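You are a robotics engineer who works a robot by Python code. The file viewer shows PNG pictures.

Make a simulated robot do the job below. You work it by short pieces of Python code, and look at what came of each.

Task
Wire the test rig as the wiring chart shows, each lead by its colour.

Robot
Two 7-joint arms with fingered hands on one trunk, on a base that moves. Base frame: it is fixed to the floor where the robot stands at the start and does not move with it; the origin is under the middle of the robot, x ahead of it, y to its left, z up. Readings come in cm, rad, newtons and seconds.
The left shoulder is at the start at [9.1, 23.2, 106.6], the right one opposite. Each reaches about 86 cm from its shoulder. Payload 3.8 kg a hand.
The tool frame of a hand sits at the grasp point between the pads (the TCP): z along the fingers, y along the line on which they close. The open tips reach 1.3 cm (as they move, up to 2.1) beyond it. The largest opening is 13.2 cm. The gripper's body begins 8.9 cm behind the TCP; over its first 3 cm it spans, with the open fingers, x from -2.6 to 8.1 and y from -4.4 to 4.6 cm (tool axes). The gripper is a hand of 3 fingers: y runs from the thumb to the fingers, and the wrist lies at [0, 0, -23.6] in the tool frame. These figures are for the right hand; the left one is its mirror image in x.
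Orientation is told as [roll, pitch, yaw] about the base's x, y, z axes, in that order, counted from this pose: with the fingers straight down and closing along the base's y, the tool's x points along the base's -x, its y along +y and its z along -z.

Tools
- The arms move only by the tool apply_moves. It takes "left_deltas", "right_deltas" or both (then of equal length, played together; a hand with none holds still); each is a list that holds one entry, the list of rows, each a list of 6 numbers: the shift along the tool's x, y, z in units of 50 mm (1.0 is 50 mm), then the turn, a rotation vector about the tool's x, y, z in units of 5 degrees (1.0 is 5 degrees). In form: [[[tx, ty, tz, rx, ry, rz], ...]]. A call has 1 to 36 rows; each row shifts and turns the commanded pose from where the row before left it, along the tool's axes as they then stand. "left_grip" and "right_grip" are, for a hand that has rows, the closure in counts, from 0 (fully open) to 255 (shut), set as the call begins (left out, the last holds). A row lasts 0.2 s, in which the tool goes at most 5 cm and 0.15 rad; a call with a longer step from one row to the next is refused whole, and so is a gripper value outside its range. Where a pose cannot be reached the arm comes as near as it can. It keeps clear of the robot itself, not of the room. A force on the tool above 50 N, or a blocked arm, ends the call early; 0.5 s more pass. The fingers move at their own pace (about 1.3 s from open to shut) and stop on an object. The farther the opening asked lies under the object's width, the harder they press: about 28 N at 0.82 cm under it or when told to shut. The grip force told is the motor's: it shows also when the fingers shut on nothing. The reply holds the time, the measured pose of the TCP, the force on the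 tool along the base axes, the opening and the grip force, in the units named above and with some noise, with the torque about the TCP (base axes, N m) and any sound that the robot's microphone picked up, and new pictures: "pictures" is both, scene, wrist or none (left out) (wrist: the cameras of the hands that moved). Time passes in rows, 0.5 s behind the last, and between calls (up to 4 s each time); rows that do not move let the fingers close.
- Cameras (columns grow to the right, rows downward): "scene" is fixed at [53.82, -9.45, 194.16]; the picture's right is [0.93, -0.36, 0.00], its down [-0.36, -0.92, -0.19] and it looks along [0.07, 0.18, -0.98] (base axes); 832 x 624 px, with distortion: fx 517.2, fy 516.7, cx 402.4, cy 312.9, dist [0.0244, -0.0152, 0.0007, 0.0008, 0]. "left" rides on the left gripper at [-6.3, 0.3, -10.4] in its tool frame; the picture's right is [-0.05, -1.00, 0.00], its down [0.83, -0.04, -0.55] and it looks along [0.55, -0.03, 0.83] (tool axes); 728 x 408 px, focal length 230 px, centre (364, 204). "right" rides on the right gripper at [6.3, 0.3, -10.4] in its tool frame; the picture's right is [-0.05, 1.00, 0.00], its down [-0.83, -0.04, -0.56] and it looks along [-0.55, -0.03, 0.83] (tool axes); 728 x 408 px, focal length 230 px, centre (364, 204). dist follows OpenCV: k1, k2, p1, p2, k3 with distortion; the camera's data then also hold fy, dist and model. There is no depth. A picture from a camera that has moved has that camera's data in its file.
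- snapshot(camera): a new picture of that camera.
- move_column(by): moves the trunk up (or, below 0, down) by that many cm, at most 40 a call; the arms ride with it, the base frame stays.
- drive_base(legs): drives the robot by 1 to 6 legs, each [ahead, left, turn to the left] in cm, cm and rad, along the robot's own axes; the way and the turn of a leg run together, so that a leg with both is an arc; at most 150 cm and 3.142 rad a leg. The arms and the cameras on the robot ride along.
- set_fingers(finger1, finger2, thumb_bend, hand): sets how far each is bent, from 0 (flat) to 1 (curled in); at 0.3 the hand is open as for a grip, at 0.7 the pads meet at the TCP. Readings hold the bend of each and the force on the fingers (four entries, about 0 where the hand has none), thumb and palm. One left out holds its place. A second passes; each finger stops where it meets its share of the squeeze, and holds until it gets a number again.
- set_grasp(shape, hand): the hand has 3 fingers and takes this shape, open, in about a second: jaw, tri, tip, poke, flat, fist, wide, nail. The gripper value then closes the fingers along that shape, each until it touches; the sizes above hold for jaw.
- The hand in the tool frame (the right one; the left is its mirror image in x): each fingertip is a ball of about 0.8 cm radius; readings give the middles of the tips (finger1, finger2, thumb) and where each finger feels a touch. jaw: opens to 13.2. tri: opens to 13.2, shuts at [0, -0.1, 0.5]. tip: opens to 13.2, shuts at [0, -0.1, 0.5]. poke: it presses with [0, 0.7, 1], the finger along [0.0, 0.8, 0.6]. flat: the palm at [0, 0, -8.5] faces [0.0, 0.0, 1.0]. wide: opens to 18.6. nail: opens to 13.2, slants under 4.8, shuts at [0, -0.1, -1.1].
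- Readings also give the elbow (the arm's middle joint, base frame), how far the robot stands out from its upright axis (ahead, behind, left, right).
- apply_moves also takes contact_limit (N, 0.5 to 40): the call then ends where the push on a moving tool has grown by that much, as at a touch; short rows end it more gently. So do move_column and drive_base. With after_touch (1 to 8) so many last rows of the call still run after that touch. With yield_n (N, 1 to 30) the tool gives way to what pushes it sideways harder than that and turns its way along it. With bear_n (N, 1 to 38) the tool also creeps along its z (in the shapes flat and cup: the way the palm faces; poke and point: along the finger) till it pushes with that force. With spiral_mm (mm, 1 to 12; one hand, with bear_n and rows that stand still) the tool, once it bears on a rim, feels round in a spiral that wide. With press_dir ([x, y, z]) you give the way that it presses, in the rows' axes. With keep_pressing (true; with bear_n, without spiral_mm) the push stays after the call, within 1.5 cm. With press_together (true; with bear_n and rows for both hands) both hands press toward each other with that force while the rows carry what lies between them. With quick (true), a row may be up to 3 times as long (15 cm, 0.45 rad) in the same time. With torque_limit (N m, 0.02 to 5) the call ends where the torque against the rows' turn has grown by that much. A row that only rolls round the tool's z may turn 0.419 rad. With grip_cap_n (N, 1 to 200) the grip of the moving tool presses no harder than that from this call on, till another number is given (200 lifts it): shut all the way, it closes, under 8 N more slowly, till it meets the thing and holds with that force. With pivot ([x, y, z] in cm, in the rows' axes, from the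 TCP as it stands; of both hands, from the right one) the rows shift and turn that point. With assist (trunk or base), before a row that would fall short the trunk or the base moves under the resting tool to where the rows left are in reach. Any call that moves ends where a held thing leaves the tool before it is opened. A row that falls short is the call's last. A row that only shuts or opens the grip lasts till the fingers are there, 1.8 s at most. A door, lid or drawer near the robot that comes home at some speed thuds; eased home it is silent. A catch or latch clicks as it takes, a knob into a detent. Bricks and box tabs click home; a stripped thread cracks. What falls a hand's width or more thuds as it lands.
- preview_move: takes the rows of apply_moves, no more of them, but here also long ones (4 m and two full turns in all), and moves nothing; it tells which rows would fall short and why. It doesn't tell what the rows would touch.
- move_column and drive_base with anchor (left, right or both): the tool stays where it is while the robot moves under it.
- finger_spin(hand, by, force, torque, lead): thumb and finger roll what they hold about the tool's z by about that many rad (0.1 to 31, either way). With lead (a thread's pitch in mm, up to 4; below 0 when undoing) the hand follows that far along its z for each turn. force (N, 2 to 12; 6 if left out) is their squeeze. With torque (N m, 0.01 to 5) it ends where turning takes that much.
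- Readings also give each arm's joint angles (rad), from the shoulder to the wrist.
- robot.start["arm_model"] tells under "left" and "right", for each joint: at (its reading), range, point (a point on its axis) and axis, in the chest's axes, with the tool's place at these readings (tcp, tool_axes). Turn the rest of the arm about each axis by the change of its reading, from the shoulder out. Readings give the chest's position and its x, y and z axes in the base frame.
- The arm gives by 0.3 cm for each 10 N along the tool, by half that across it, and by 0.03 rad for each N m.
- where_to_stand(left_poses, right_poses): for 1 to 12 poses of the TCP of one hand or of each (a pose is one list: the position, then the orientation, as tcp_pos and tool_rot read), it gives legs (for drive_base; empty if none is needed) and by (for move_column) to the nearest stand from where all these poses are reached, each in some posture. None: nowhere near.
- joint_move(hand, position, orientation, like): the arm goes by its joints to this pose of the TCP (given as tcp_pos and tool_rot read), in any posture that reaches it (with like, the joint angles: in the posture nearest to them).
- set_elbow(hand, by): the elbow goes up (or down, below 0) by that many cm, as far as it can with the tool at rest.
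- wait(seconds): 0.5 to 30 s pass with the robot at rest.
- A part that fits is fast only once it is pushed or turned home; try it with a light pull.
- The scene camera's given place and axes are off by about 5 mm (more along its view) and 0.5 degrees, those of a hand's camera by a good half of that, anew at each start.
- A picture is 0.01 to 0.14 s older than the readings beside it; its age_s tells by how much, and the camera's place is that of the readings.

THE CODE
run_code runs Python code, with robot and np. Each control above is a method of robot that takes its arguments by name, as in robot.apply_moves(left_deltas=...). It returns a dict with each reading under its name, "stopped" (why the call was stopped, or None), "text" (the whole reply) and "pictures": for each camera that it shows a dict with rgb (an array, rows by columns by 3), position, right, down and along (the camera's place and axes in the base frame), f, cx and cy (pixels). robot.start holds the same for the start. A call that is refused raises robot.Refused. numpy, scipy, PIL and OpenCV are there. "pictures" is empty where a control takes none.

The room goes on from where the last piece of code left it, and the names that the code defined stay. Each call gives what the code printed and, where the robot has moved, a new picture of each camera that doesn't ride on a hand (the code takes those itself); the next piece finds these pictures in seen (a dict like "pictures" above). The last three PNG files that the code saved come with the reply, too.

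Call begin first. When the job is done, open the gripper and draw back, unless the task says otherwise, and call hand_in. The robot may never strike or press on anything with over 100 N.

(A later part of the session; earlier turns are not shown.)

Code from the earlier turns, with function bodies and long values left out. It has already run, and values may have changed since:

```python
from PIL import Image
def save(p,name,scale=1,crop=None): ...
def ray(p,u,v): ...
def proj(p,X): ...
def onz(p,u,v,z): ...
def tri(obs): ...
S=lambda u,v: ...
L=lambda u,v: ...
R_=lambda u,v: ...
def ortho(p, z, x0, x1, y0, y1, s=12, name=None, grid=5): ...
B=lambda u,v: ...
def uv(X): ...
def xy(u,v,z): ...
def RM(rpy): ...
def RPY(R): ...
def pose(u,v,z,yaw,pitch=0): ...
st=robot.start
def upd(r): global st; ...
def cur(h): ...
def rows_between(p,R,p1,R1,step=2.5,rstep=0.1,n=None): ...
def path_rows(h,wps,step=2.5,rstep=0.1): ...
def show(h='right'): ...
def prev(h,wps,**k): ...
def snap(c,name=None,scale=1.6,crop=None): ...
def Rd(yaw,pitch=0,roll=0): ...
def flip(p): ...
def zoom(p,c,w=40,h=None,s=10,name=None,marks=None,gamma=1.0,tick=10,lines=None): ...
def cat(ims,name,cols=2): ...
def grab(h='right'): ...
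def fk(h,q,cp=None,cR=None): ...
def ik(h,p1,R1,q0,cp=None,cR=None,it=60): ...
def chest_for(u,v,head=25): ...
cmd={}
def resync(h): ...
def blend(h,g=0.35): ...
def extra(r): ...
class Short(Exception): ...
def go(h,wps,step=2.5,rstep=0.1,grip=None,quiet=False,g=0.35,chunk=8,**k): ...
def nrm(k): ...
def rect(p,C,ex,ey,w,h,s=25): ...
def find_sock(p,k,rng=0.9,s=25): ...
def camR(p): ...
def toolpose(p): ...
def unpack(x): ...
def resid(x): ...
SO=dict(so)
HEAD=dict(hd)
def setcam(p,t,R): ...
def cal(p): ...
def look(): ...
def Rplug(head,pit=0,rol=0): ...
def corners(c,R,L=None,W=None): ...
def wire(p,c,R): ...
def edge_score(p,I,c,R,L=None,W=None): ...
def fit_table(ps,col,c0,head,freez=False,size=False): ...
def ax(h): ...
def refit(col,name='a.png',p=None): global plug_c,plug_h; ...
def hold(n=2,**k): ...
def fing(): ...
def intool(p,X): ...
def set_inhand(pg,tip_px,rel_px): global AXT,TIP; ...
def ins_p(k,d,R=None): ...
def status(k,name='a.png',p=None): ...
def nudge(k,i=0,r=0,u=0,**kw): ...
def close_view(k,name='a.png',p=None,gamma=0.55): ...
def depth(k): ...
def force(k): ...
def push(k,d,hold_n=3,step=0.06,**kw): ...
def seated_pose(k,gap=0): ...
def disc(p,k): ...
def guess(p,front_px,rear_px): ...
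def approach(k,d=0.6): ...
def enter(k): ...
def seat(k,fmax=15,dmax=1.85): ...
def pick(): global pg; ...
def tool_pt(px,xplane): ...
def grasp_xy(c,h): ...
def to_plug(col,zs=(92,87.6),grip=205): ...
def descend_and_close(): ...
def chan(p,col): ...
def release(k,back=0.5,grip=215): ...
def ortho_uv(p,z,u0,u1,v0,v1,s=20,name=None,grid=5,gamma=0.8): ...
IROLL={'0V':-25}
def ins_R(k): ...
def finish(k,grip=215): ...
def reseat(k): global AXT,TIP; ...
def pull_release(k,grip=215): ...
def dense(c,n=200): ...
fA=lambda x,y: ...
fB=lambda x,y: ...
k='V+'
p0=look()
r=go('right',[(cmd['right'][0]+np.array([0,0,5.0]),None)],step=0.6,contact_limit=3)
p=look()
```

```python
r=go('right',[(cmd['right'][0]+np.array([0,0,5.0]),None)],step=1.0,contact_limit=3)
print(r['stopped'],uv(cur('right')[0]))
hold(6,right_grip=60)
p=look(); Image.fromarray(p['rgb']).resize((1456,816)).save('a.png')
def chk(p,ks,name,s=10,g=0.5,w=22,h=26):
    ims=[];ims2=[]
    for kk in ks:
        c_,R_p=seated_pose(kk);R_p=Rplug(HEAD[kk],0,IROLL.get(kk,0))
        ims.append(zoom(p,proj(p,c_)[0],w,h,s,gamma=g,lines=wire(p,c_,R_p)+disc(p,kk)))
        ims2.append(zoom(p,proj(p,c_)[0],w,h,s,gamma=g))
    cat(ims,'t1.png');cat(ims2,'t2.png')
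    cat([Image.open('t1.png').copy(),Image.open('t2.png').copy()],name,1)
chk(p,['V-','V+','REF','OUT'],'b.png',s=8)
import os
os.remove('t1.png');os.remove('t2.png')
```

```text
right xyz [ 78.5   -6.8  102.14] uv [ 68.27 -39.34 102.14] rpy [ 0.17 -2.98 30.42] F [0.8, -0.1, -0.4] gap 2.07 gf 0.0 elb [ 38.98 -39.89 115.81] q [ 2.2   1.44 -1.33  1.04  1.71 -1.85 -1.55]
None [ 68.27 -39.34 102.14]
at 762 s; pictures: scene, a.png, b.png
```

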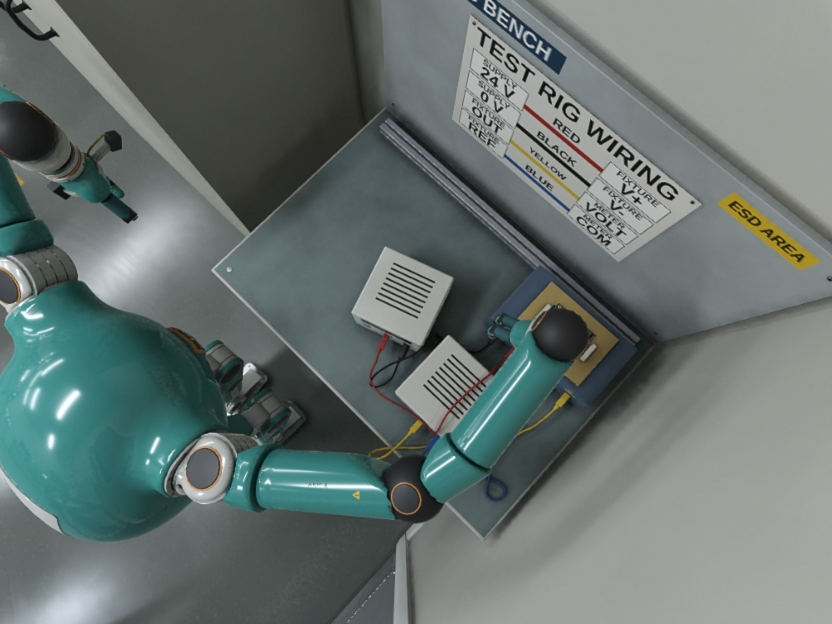

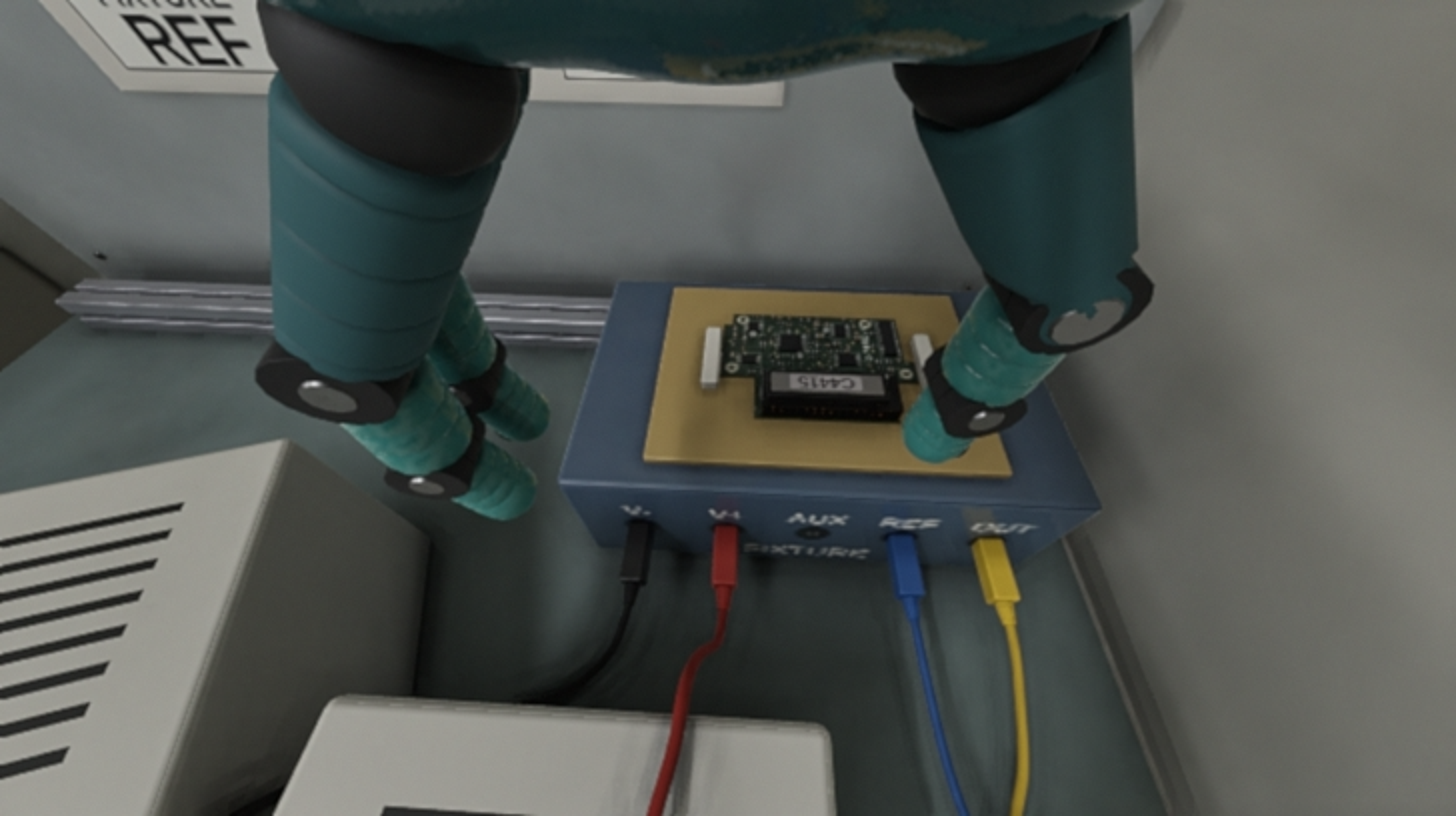

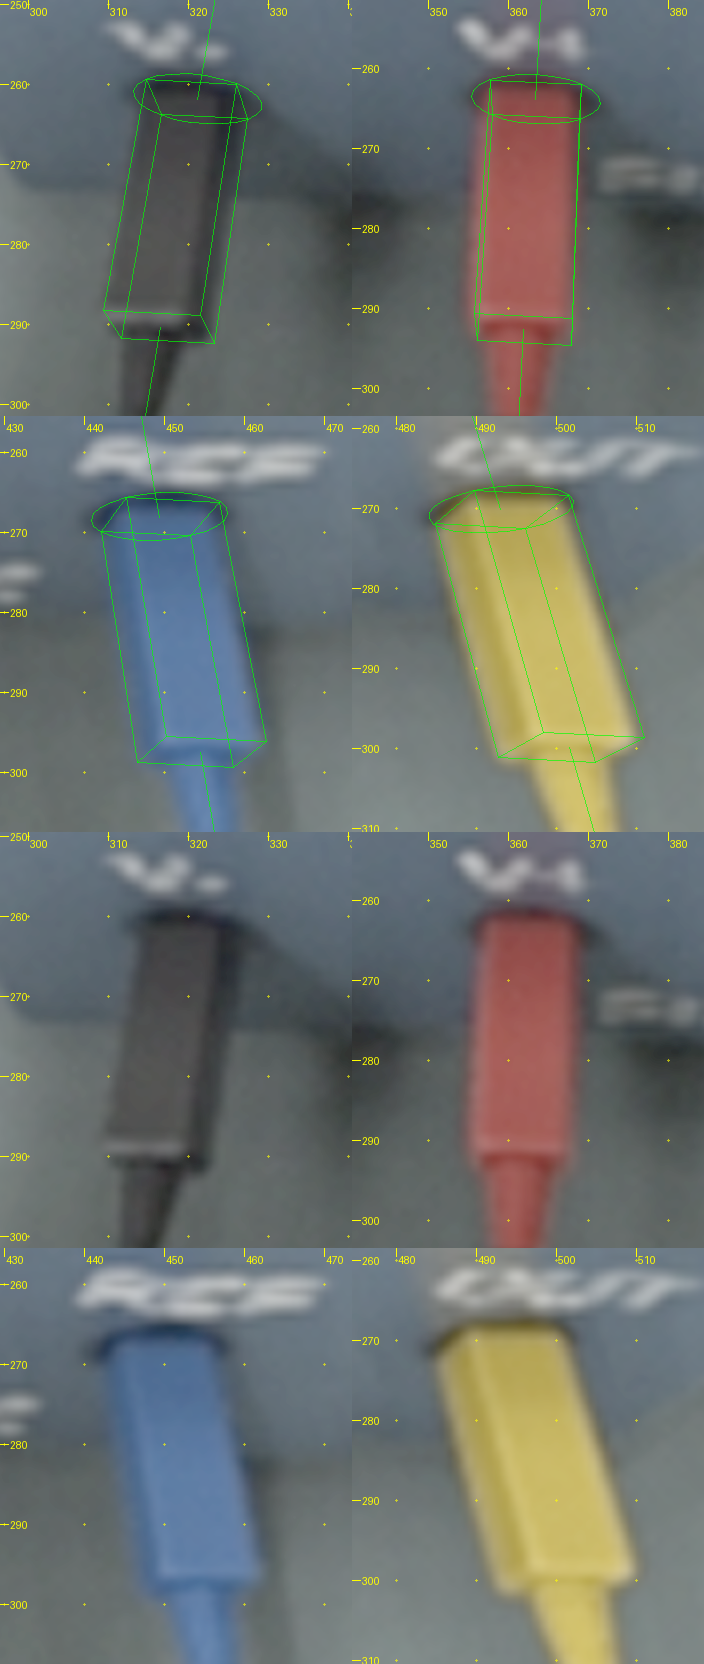

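```python
print({kk:(uv(SO[kk]).round(1),HEAD[kk]) for kk in ('5V','24V','0V','AMP','VOLT','COM')})
r=go('right',[(cmd['right'][0]+np.array([0,0,3.0]),None),(xy(56,-20,105),None)],step=2.0,contact_limit=6)
print(r['stopped'],uv(np.array(st['right_elbow'])))
p=look(); Image.fromarray(p['rgb']).resize((1456,816)).save('a.png')
```

```text
{'5V': (array([ 53.4, -14.2,  89.2]), np.float64(42.339982867256644)), '24V': (array([ 54.7, -18.5,  89.2]), np.float64(42.339982867256644)), '0V': (array([ 56. , -22.8,  89.2]), np.float64(42.339982867256644)), 'AMP': (array([ 47.2, -30.6,  89.2]), np.float64(24.210302486264126)), 'VOLT': (array([ 47.2, -35.1,  89.2]), np.float64(24.210302486264126)), 'COM': (array([ 47.1, -39.6,  89.2]), np.float64(24.210302486264126))}
right xyz [ 59.2    5.45 104.89] uv [ 55.96 -20.08 104.89] rpy [ 0.06 -2.98 30.31] F [-0.6, 0.4, -0.5] gap 9.85 gf 0.0 elb [ 36.19 -40.94 117.48] q [ 2.33  1.53 -1.23  1.85  1.99 -1.86 -0.74]
None [ 36.19 -40.94 117.48]
at 772 s; pictures: scene, a.png
```

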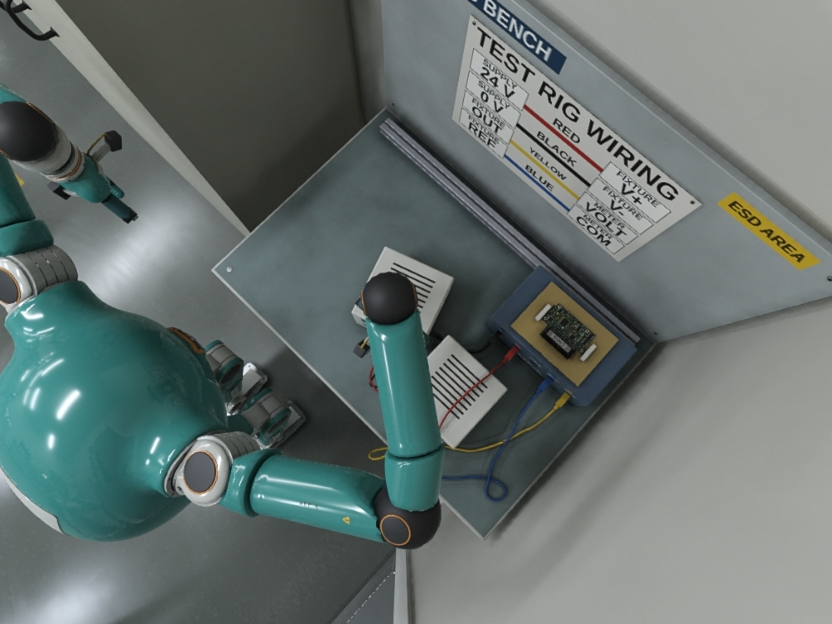

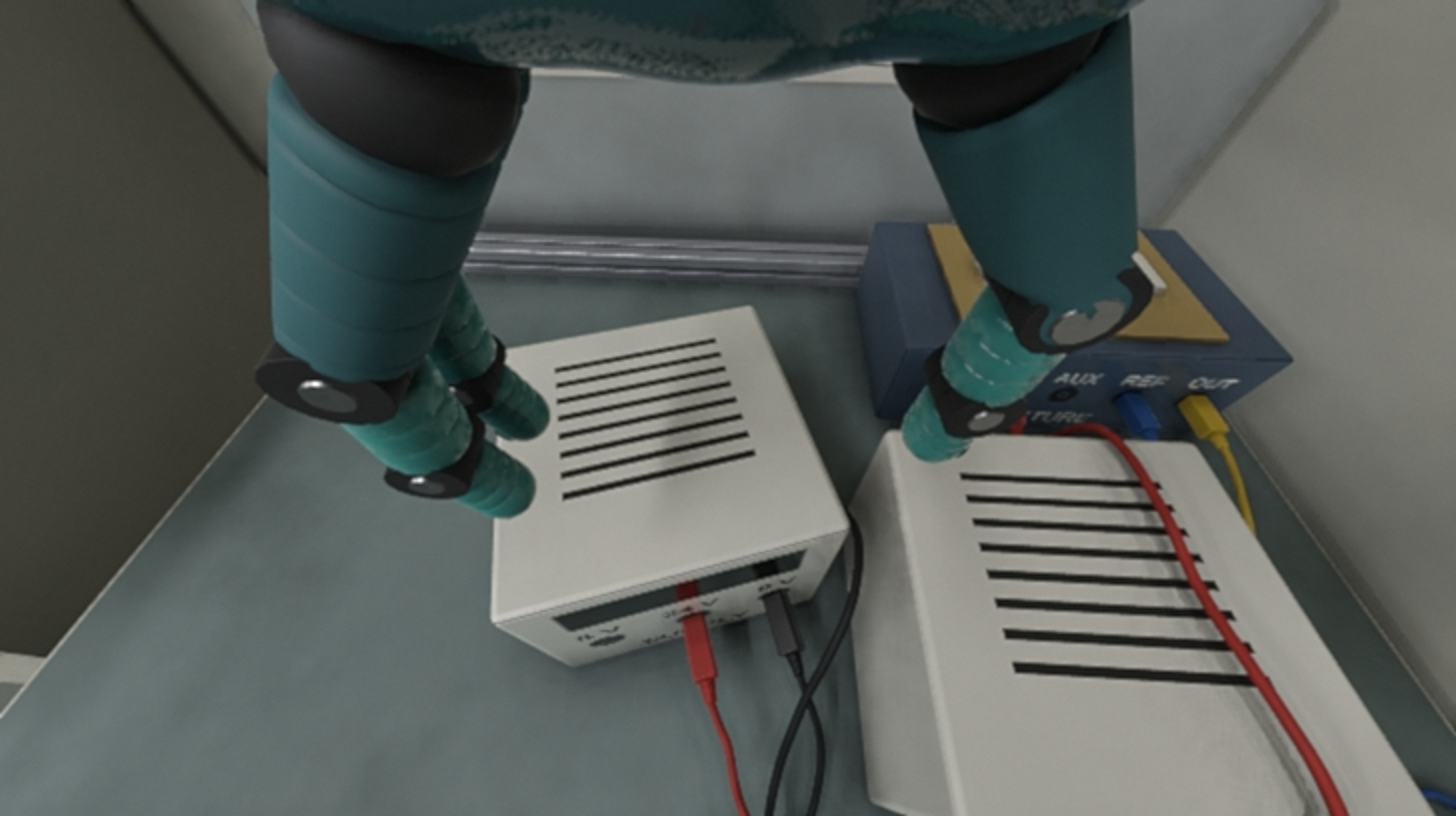

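```python
chk(p,['24V','0V'],'b.png',s=10)
r=go('right',[(xy(47,-22,105),None),(xy(45,-24,102.5),None)],step=2.0,contact_limit=6)
print(r['stopped'],uv(np.array(st['right_elbow'])))
p=look(); Image.fromarray(p['rgb']).resize((1456,816)).save('a.png')
chk(p,['24V','0V','VOLT','COM'],'c.png',s=8)
os.remove('t1.png');os.remove('t2.png')
```

```text
right xyz [ 50.83  -2.82 102.39] uv [ 44.88 -24.04 102.39] rpy [ 0.17 -2.98 30.31] F [-0.4, 0.7, -0.1] gap 9.85 gf 0.2 elb [ 25.78 -46.1  116.  ] q [ 2.28  1.89 -1.15  2.24  2.13 -1.82 -0.7 ]
None [ 25.78 -46.1  116.  ]
at 778 s; pictures: scene, b.png, a.png, c.png
```

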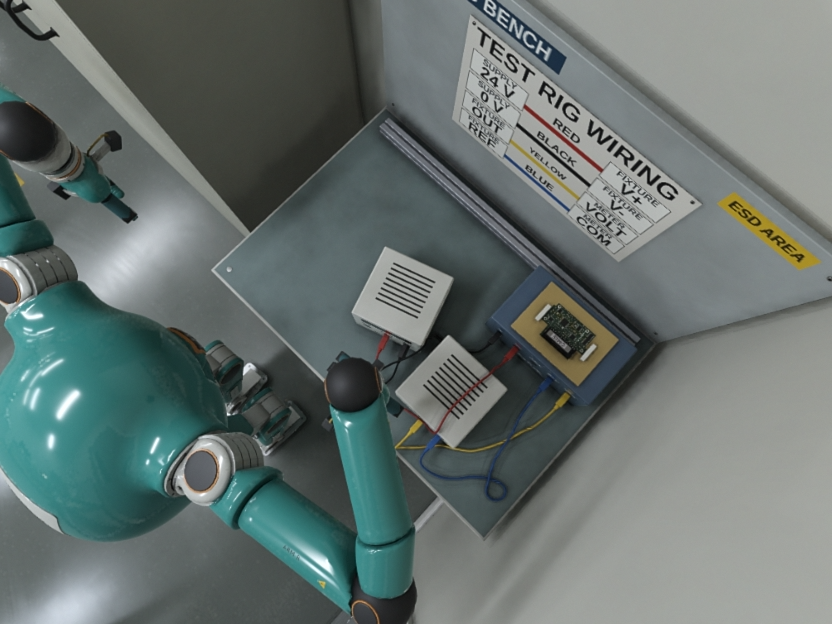

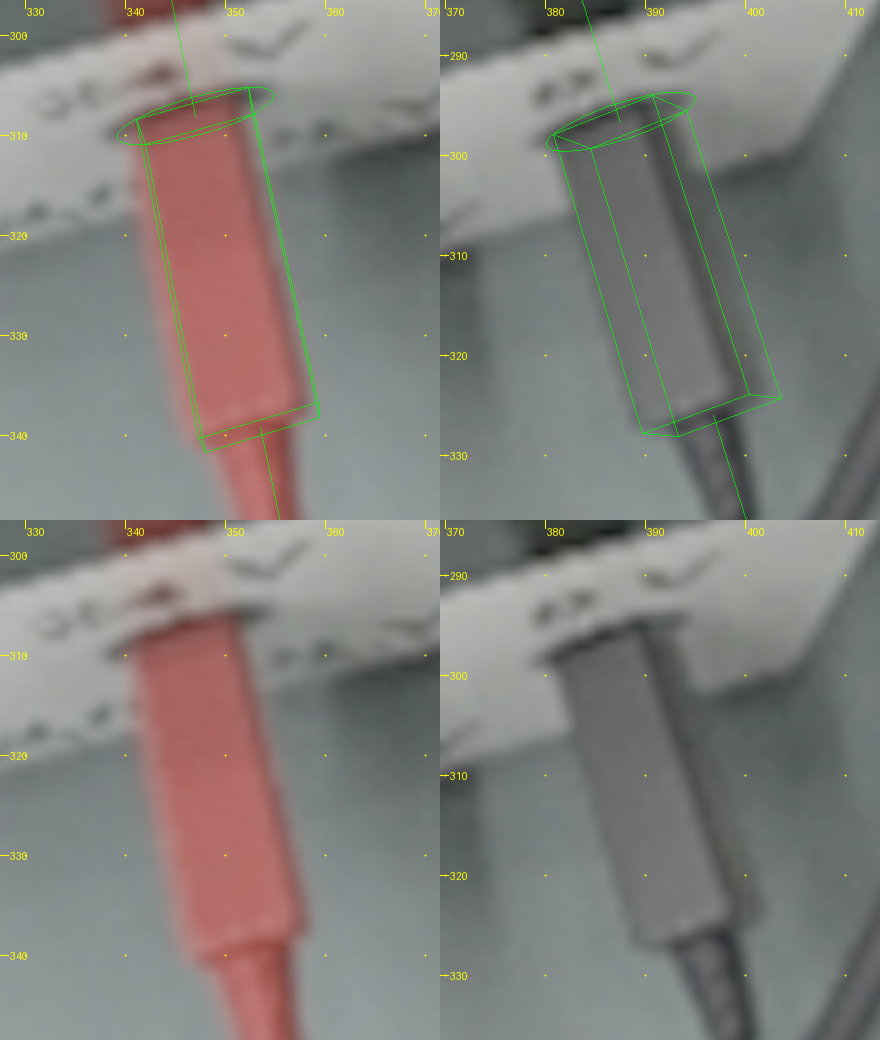

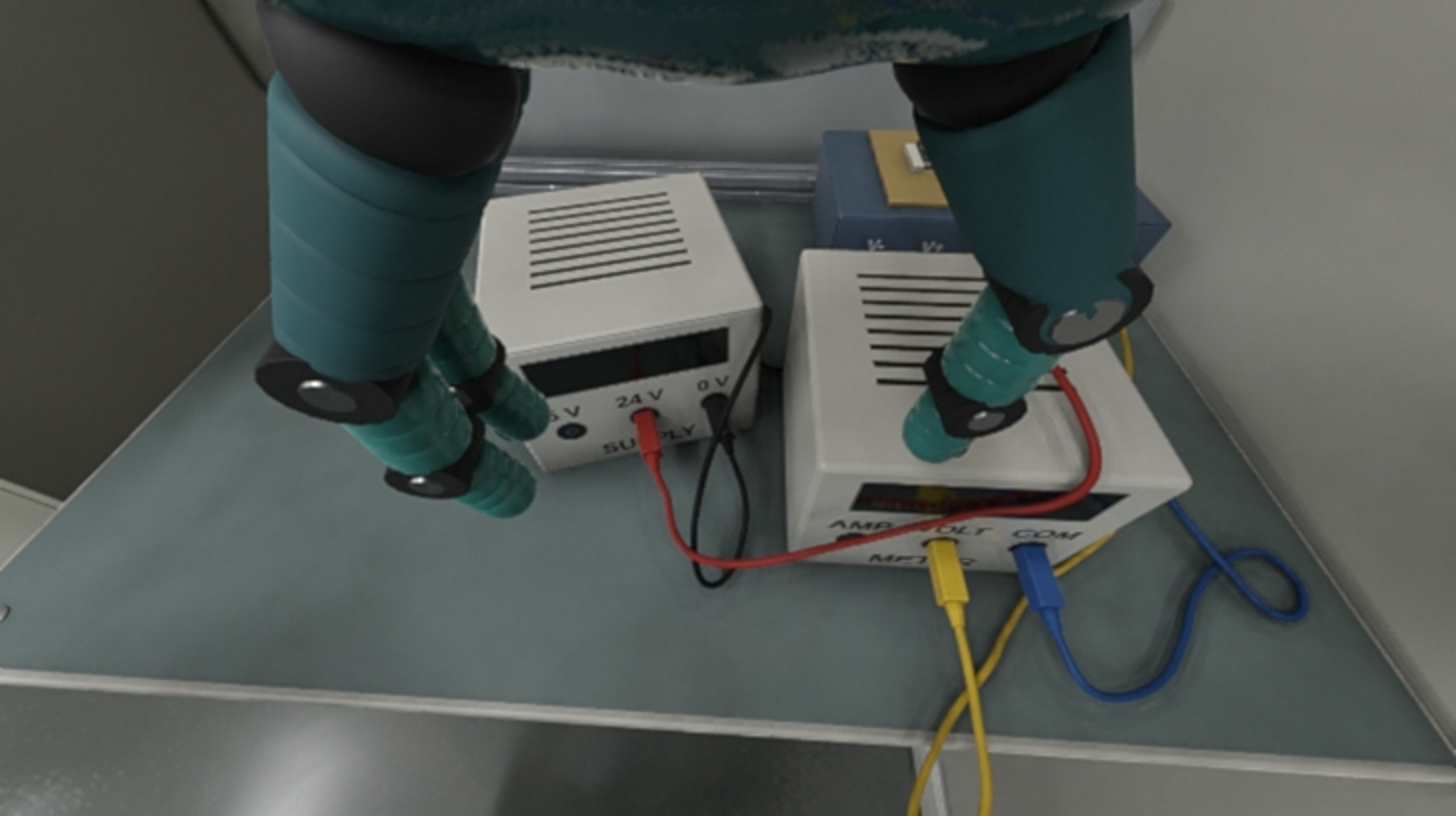

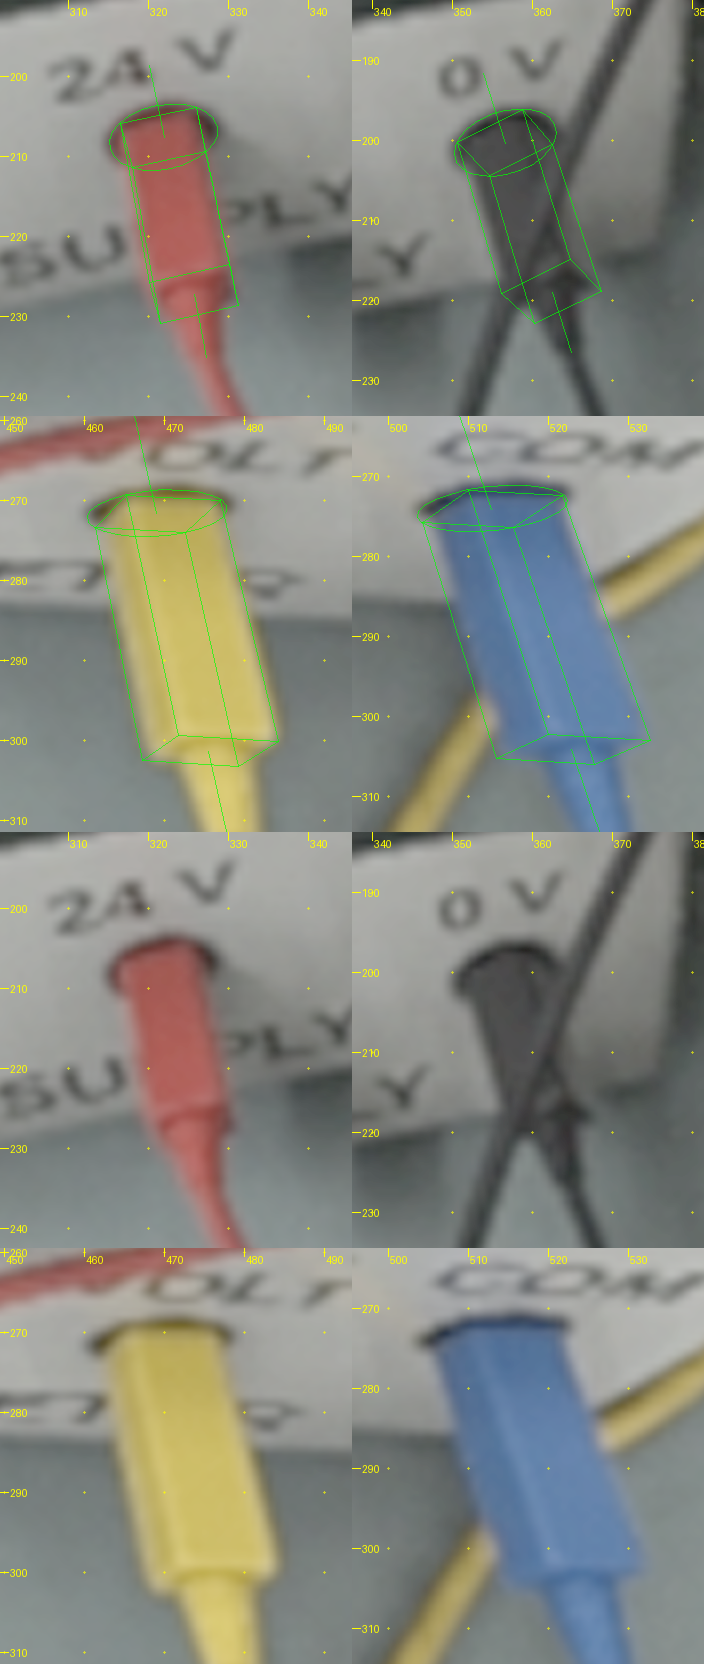

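```python
r=go('right',[(xy(45,-22,108),None),(xy(42,-8,110),None)],step=2.0,contact_limit=6,grip=0)
print(r['stopped'],uv(np.array(st['right_elbow'])))
r=upd(robot.apply_moves(left_deltas=[[[0]*6]*6],left_grip=0)); print(extra(r))
r=robot.wait(seconds=5); print(r['text'])
s=robot.snapshot(camera='scene')['pictures']['scene']
im=Image.fromarray(s['rgb']).crop((330,0,730,550)).resize((1200,1650),Image.LANCZOS); im.save('b.png')
p=look(); Image.fromarray(p['rgb']).resize((1456,816)).save('a.png')
s0=robot.start['pictures']['scene']['rgb']
Image.fromarray(s0).save('c.png')
```

```text
right xyz [ 41.42  10.49 110.03] uv [ 41.97  -8.   110.03] rpy [ 0.06 -2.98 30.42] F [0.4, 0.6, -0.3] gap 13.21 gf 0.0 elb [ 38.26 -36.11 123.59] q [ 2.59  1.34 -1.11  2.13  2.35 -1.84 -0.13]
None [ 38.26 -36.11 123.59]
[]
t: 793.9
left_tcp_pos: [22.87, 41.01, 109.87]
left_tool_rot: [-0.001, 0.0, 0.437]
left_wrist_force: [0.0, 0.6, 0.1]
left_mean force: [0.04, 0.01, -0.01]
left_torque: [-0.04, 0.02, 0.01]
left_finger_gap: 13.1
left_grasp_force: 0.1
left_shape: jaw
left_bend: [0.3, 0.3, 0.31]
left_finger forces: [0.1, 0.0, 0.1, 0.0, 0.1, 0.1]
left_fingertips: [[-1.25, 7.38, 0.51], [1.21, 7.41, 0.54], [0.0, -7.54, 0.41]]
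left_joint angles: [2.683, 1.529, -1.189, 2.224, -0.663, 1.864, -0.108]
left_elbow: [7.14, 63.8, 122.72]
right_tcp_pos: [41.44, 10.47, 110.02]
right_tool_rot: [0.003, -0.052, 0.529]
right_wrist_force: [-0.6, 0.2, 0.1]
right_mean force: [0.02, 0.02, 0.11]
right_torque: [-0.03, 0.01, 0.01]
right_finger_gap: 13.21
right_grasp_force: 0.1
right_shape: jaw
right_bend: [0.3, 0.3, 0.3]
right_finger forces: [0.1, 0.1, 0.1, 0.1, 0.0, 0.1]
right_fingertips: [[1.23, 7.38, 0.43], [-1.18, 7.45, 0.51], [-0.02, -7.47, 0.4]]
right_joint angles: [2.587, 1.337, -1.114, 2.128, 2.347, -1.843, -0.133]
right_elbow: [49.94, -16.56, 123.59]
trunk travel left (down, up): [-35.2, 13.0]
robot x, y, heading: [6.02, 11.02, 0.436]
stands out: [36.8, 28.0, 54.2, 50.4]
chest position: [9.98, 13.01, 105.14]
chest axes: [[0.794, 0.3695, -0.4827], [-0.4219, 0.9067, 0.0], [0.4376, 0.2036, 0.8758]]
at 794 s; pictures: scene, b.png, a.png, c.png
```

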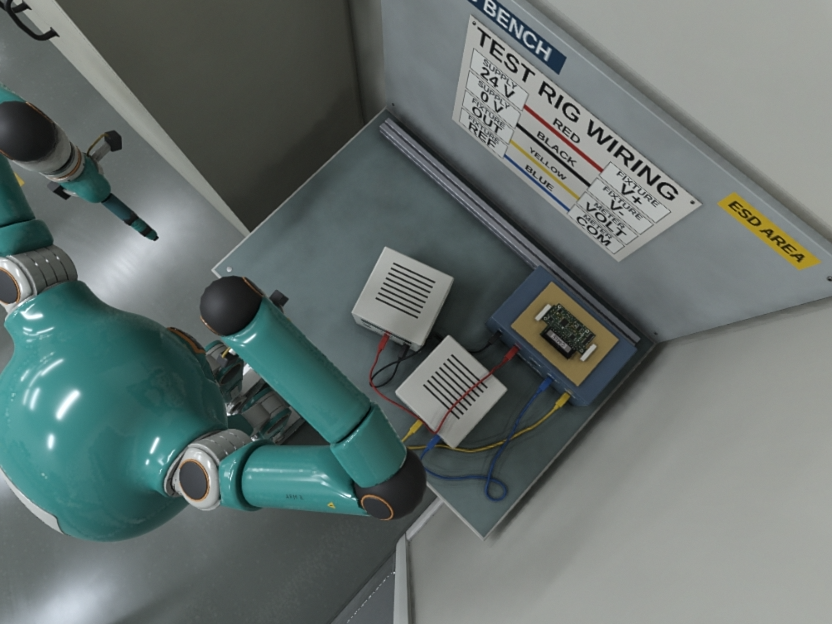

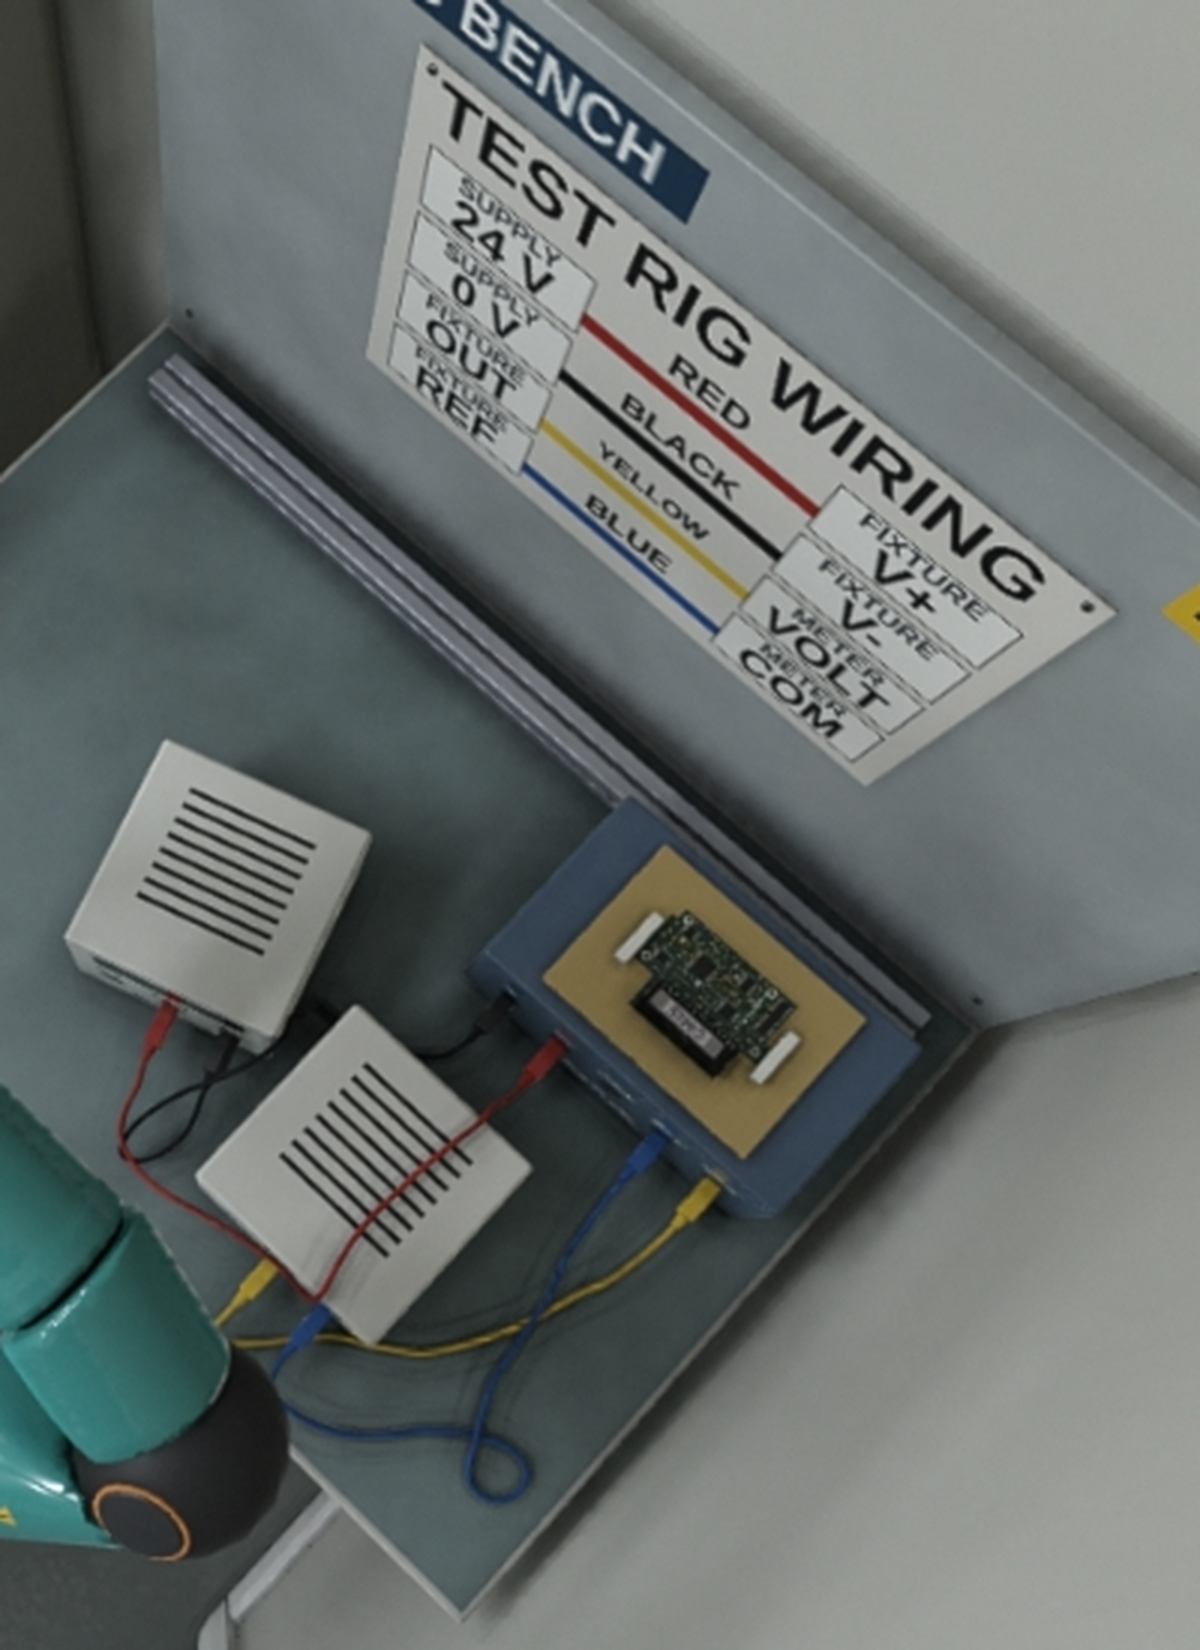

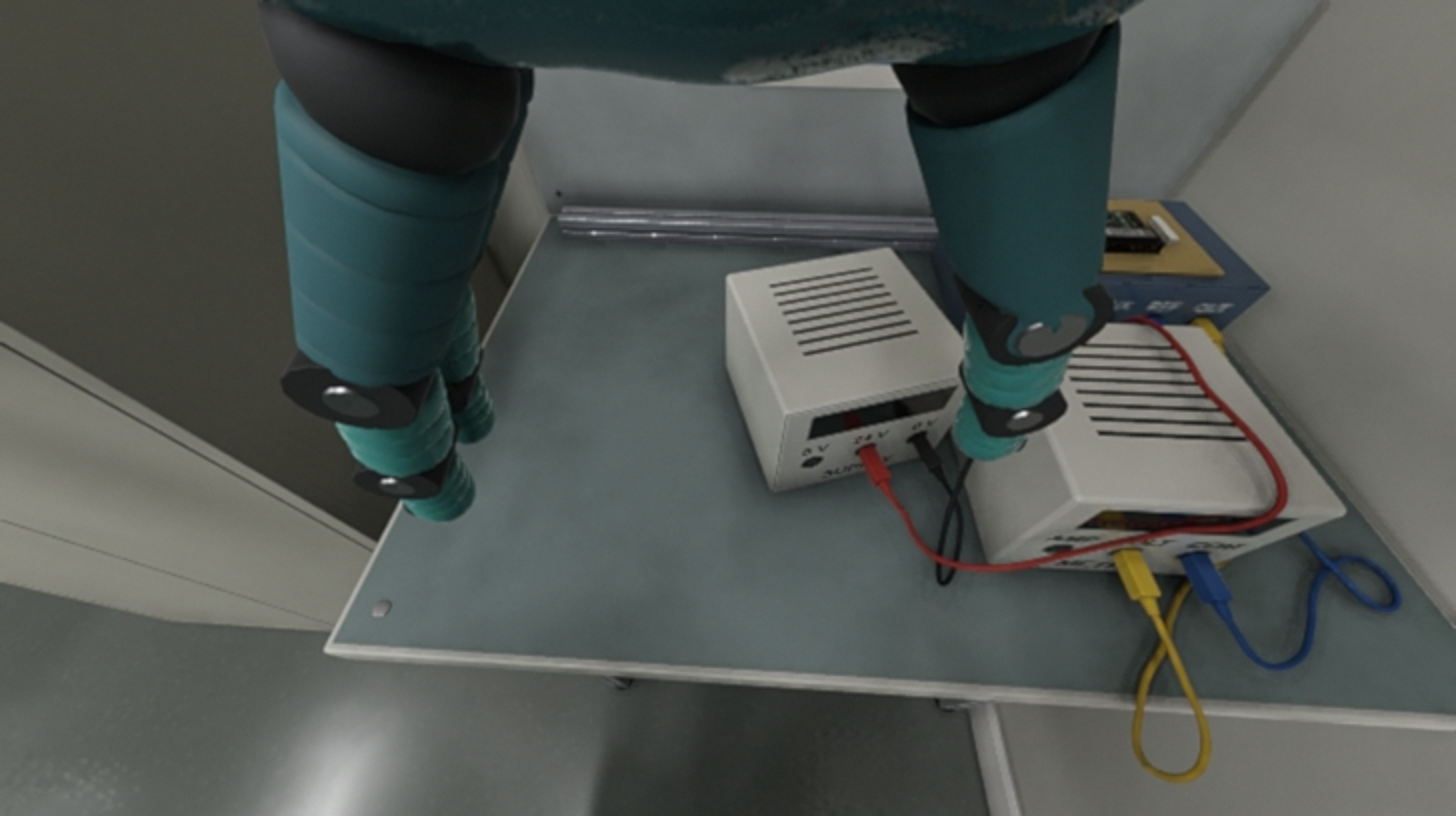

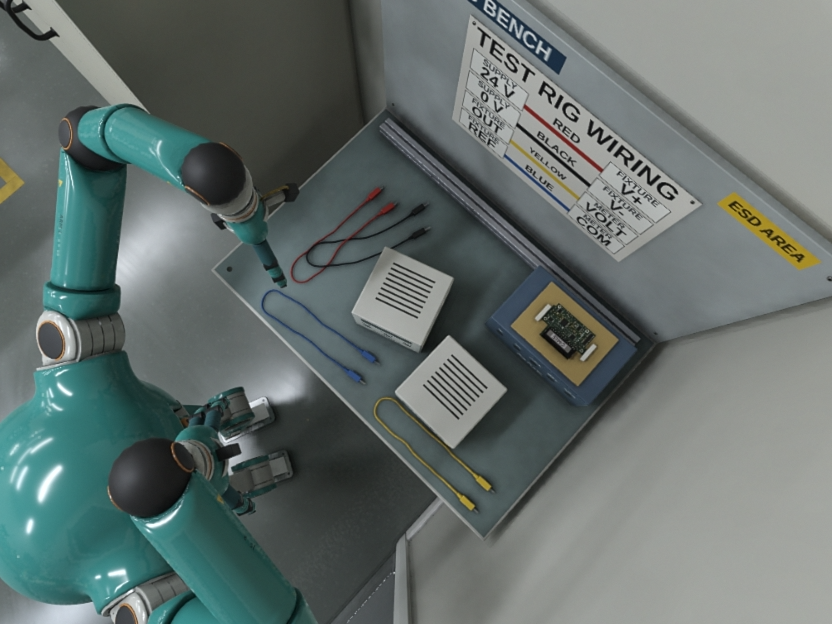

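Request:
hand_in()

```text
Handed in.
```

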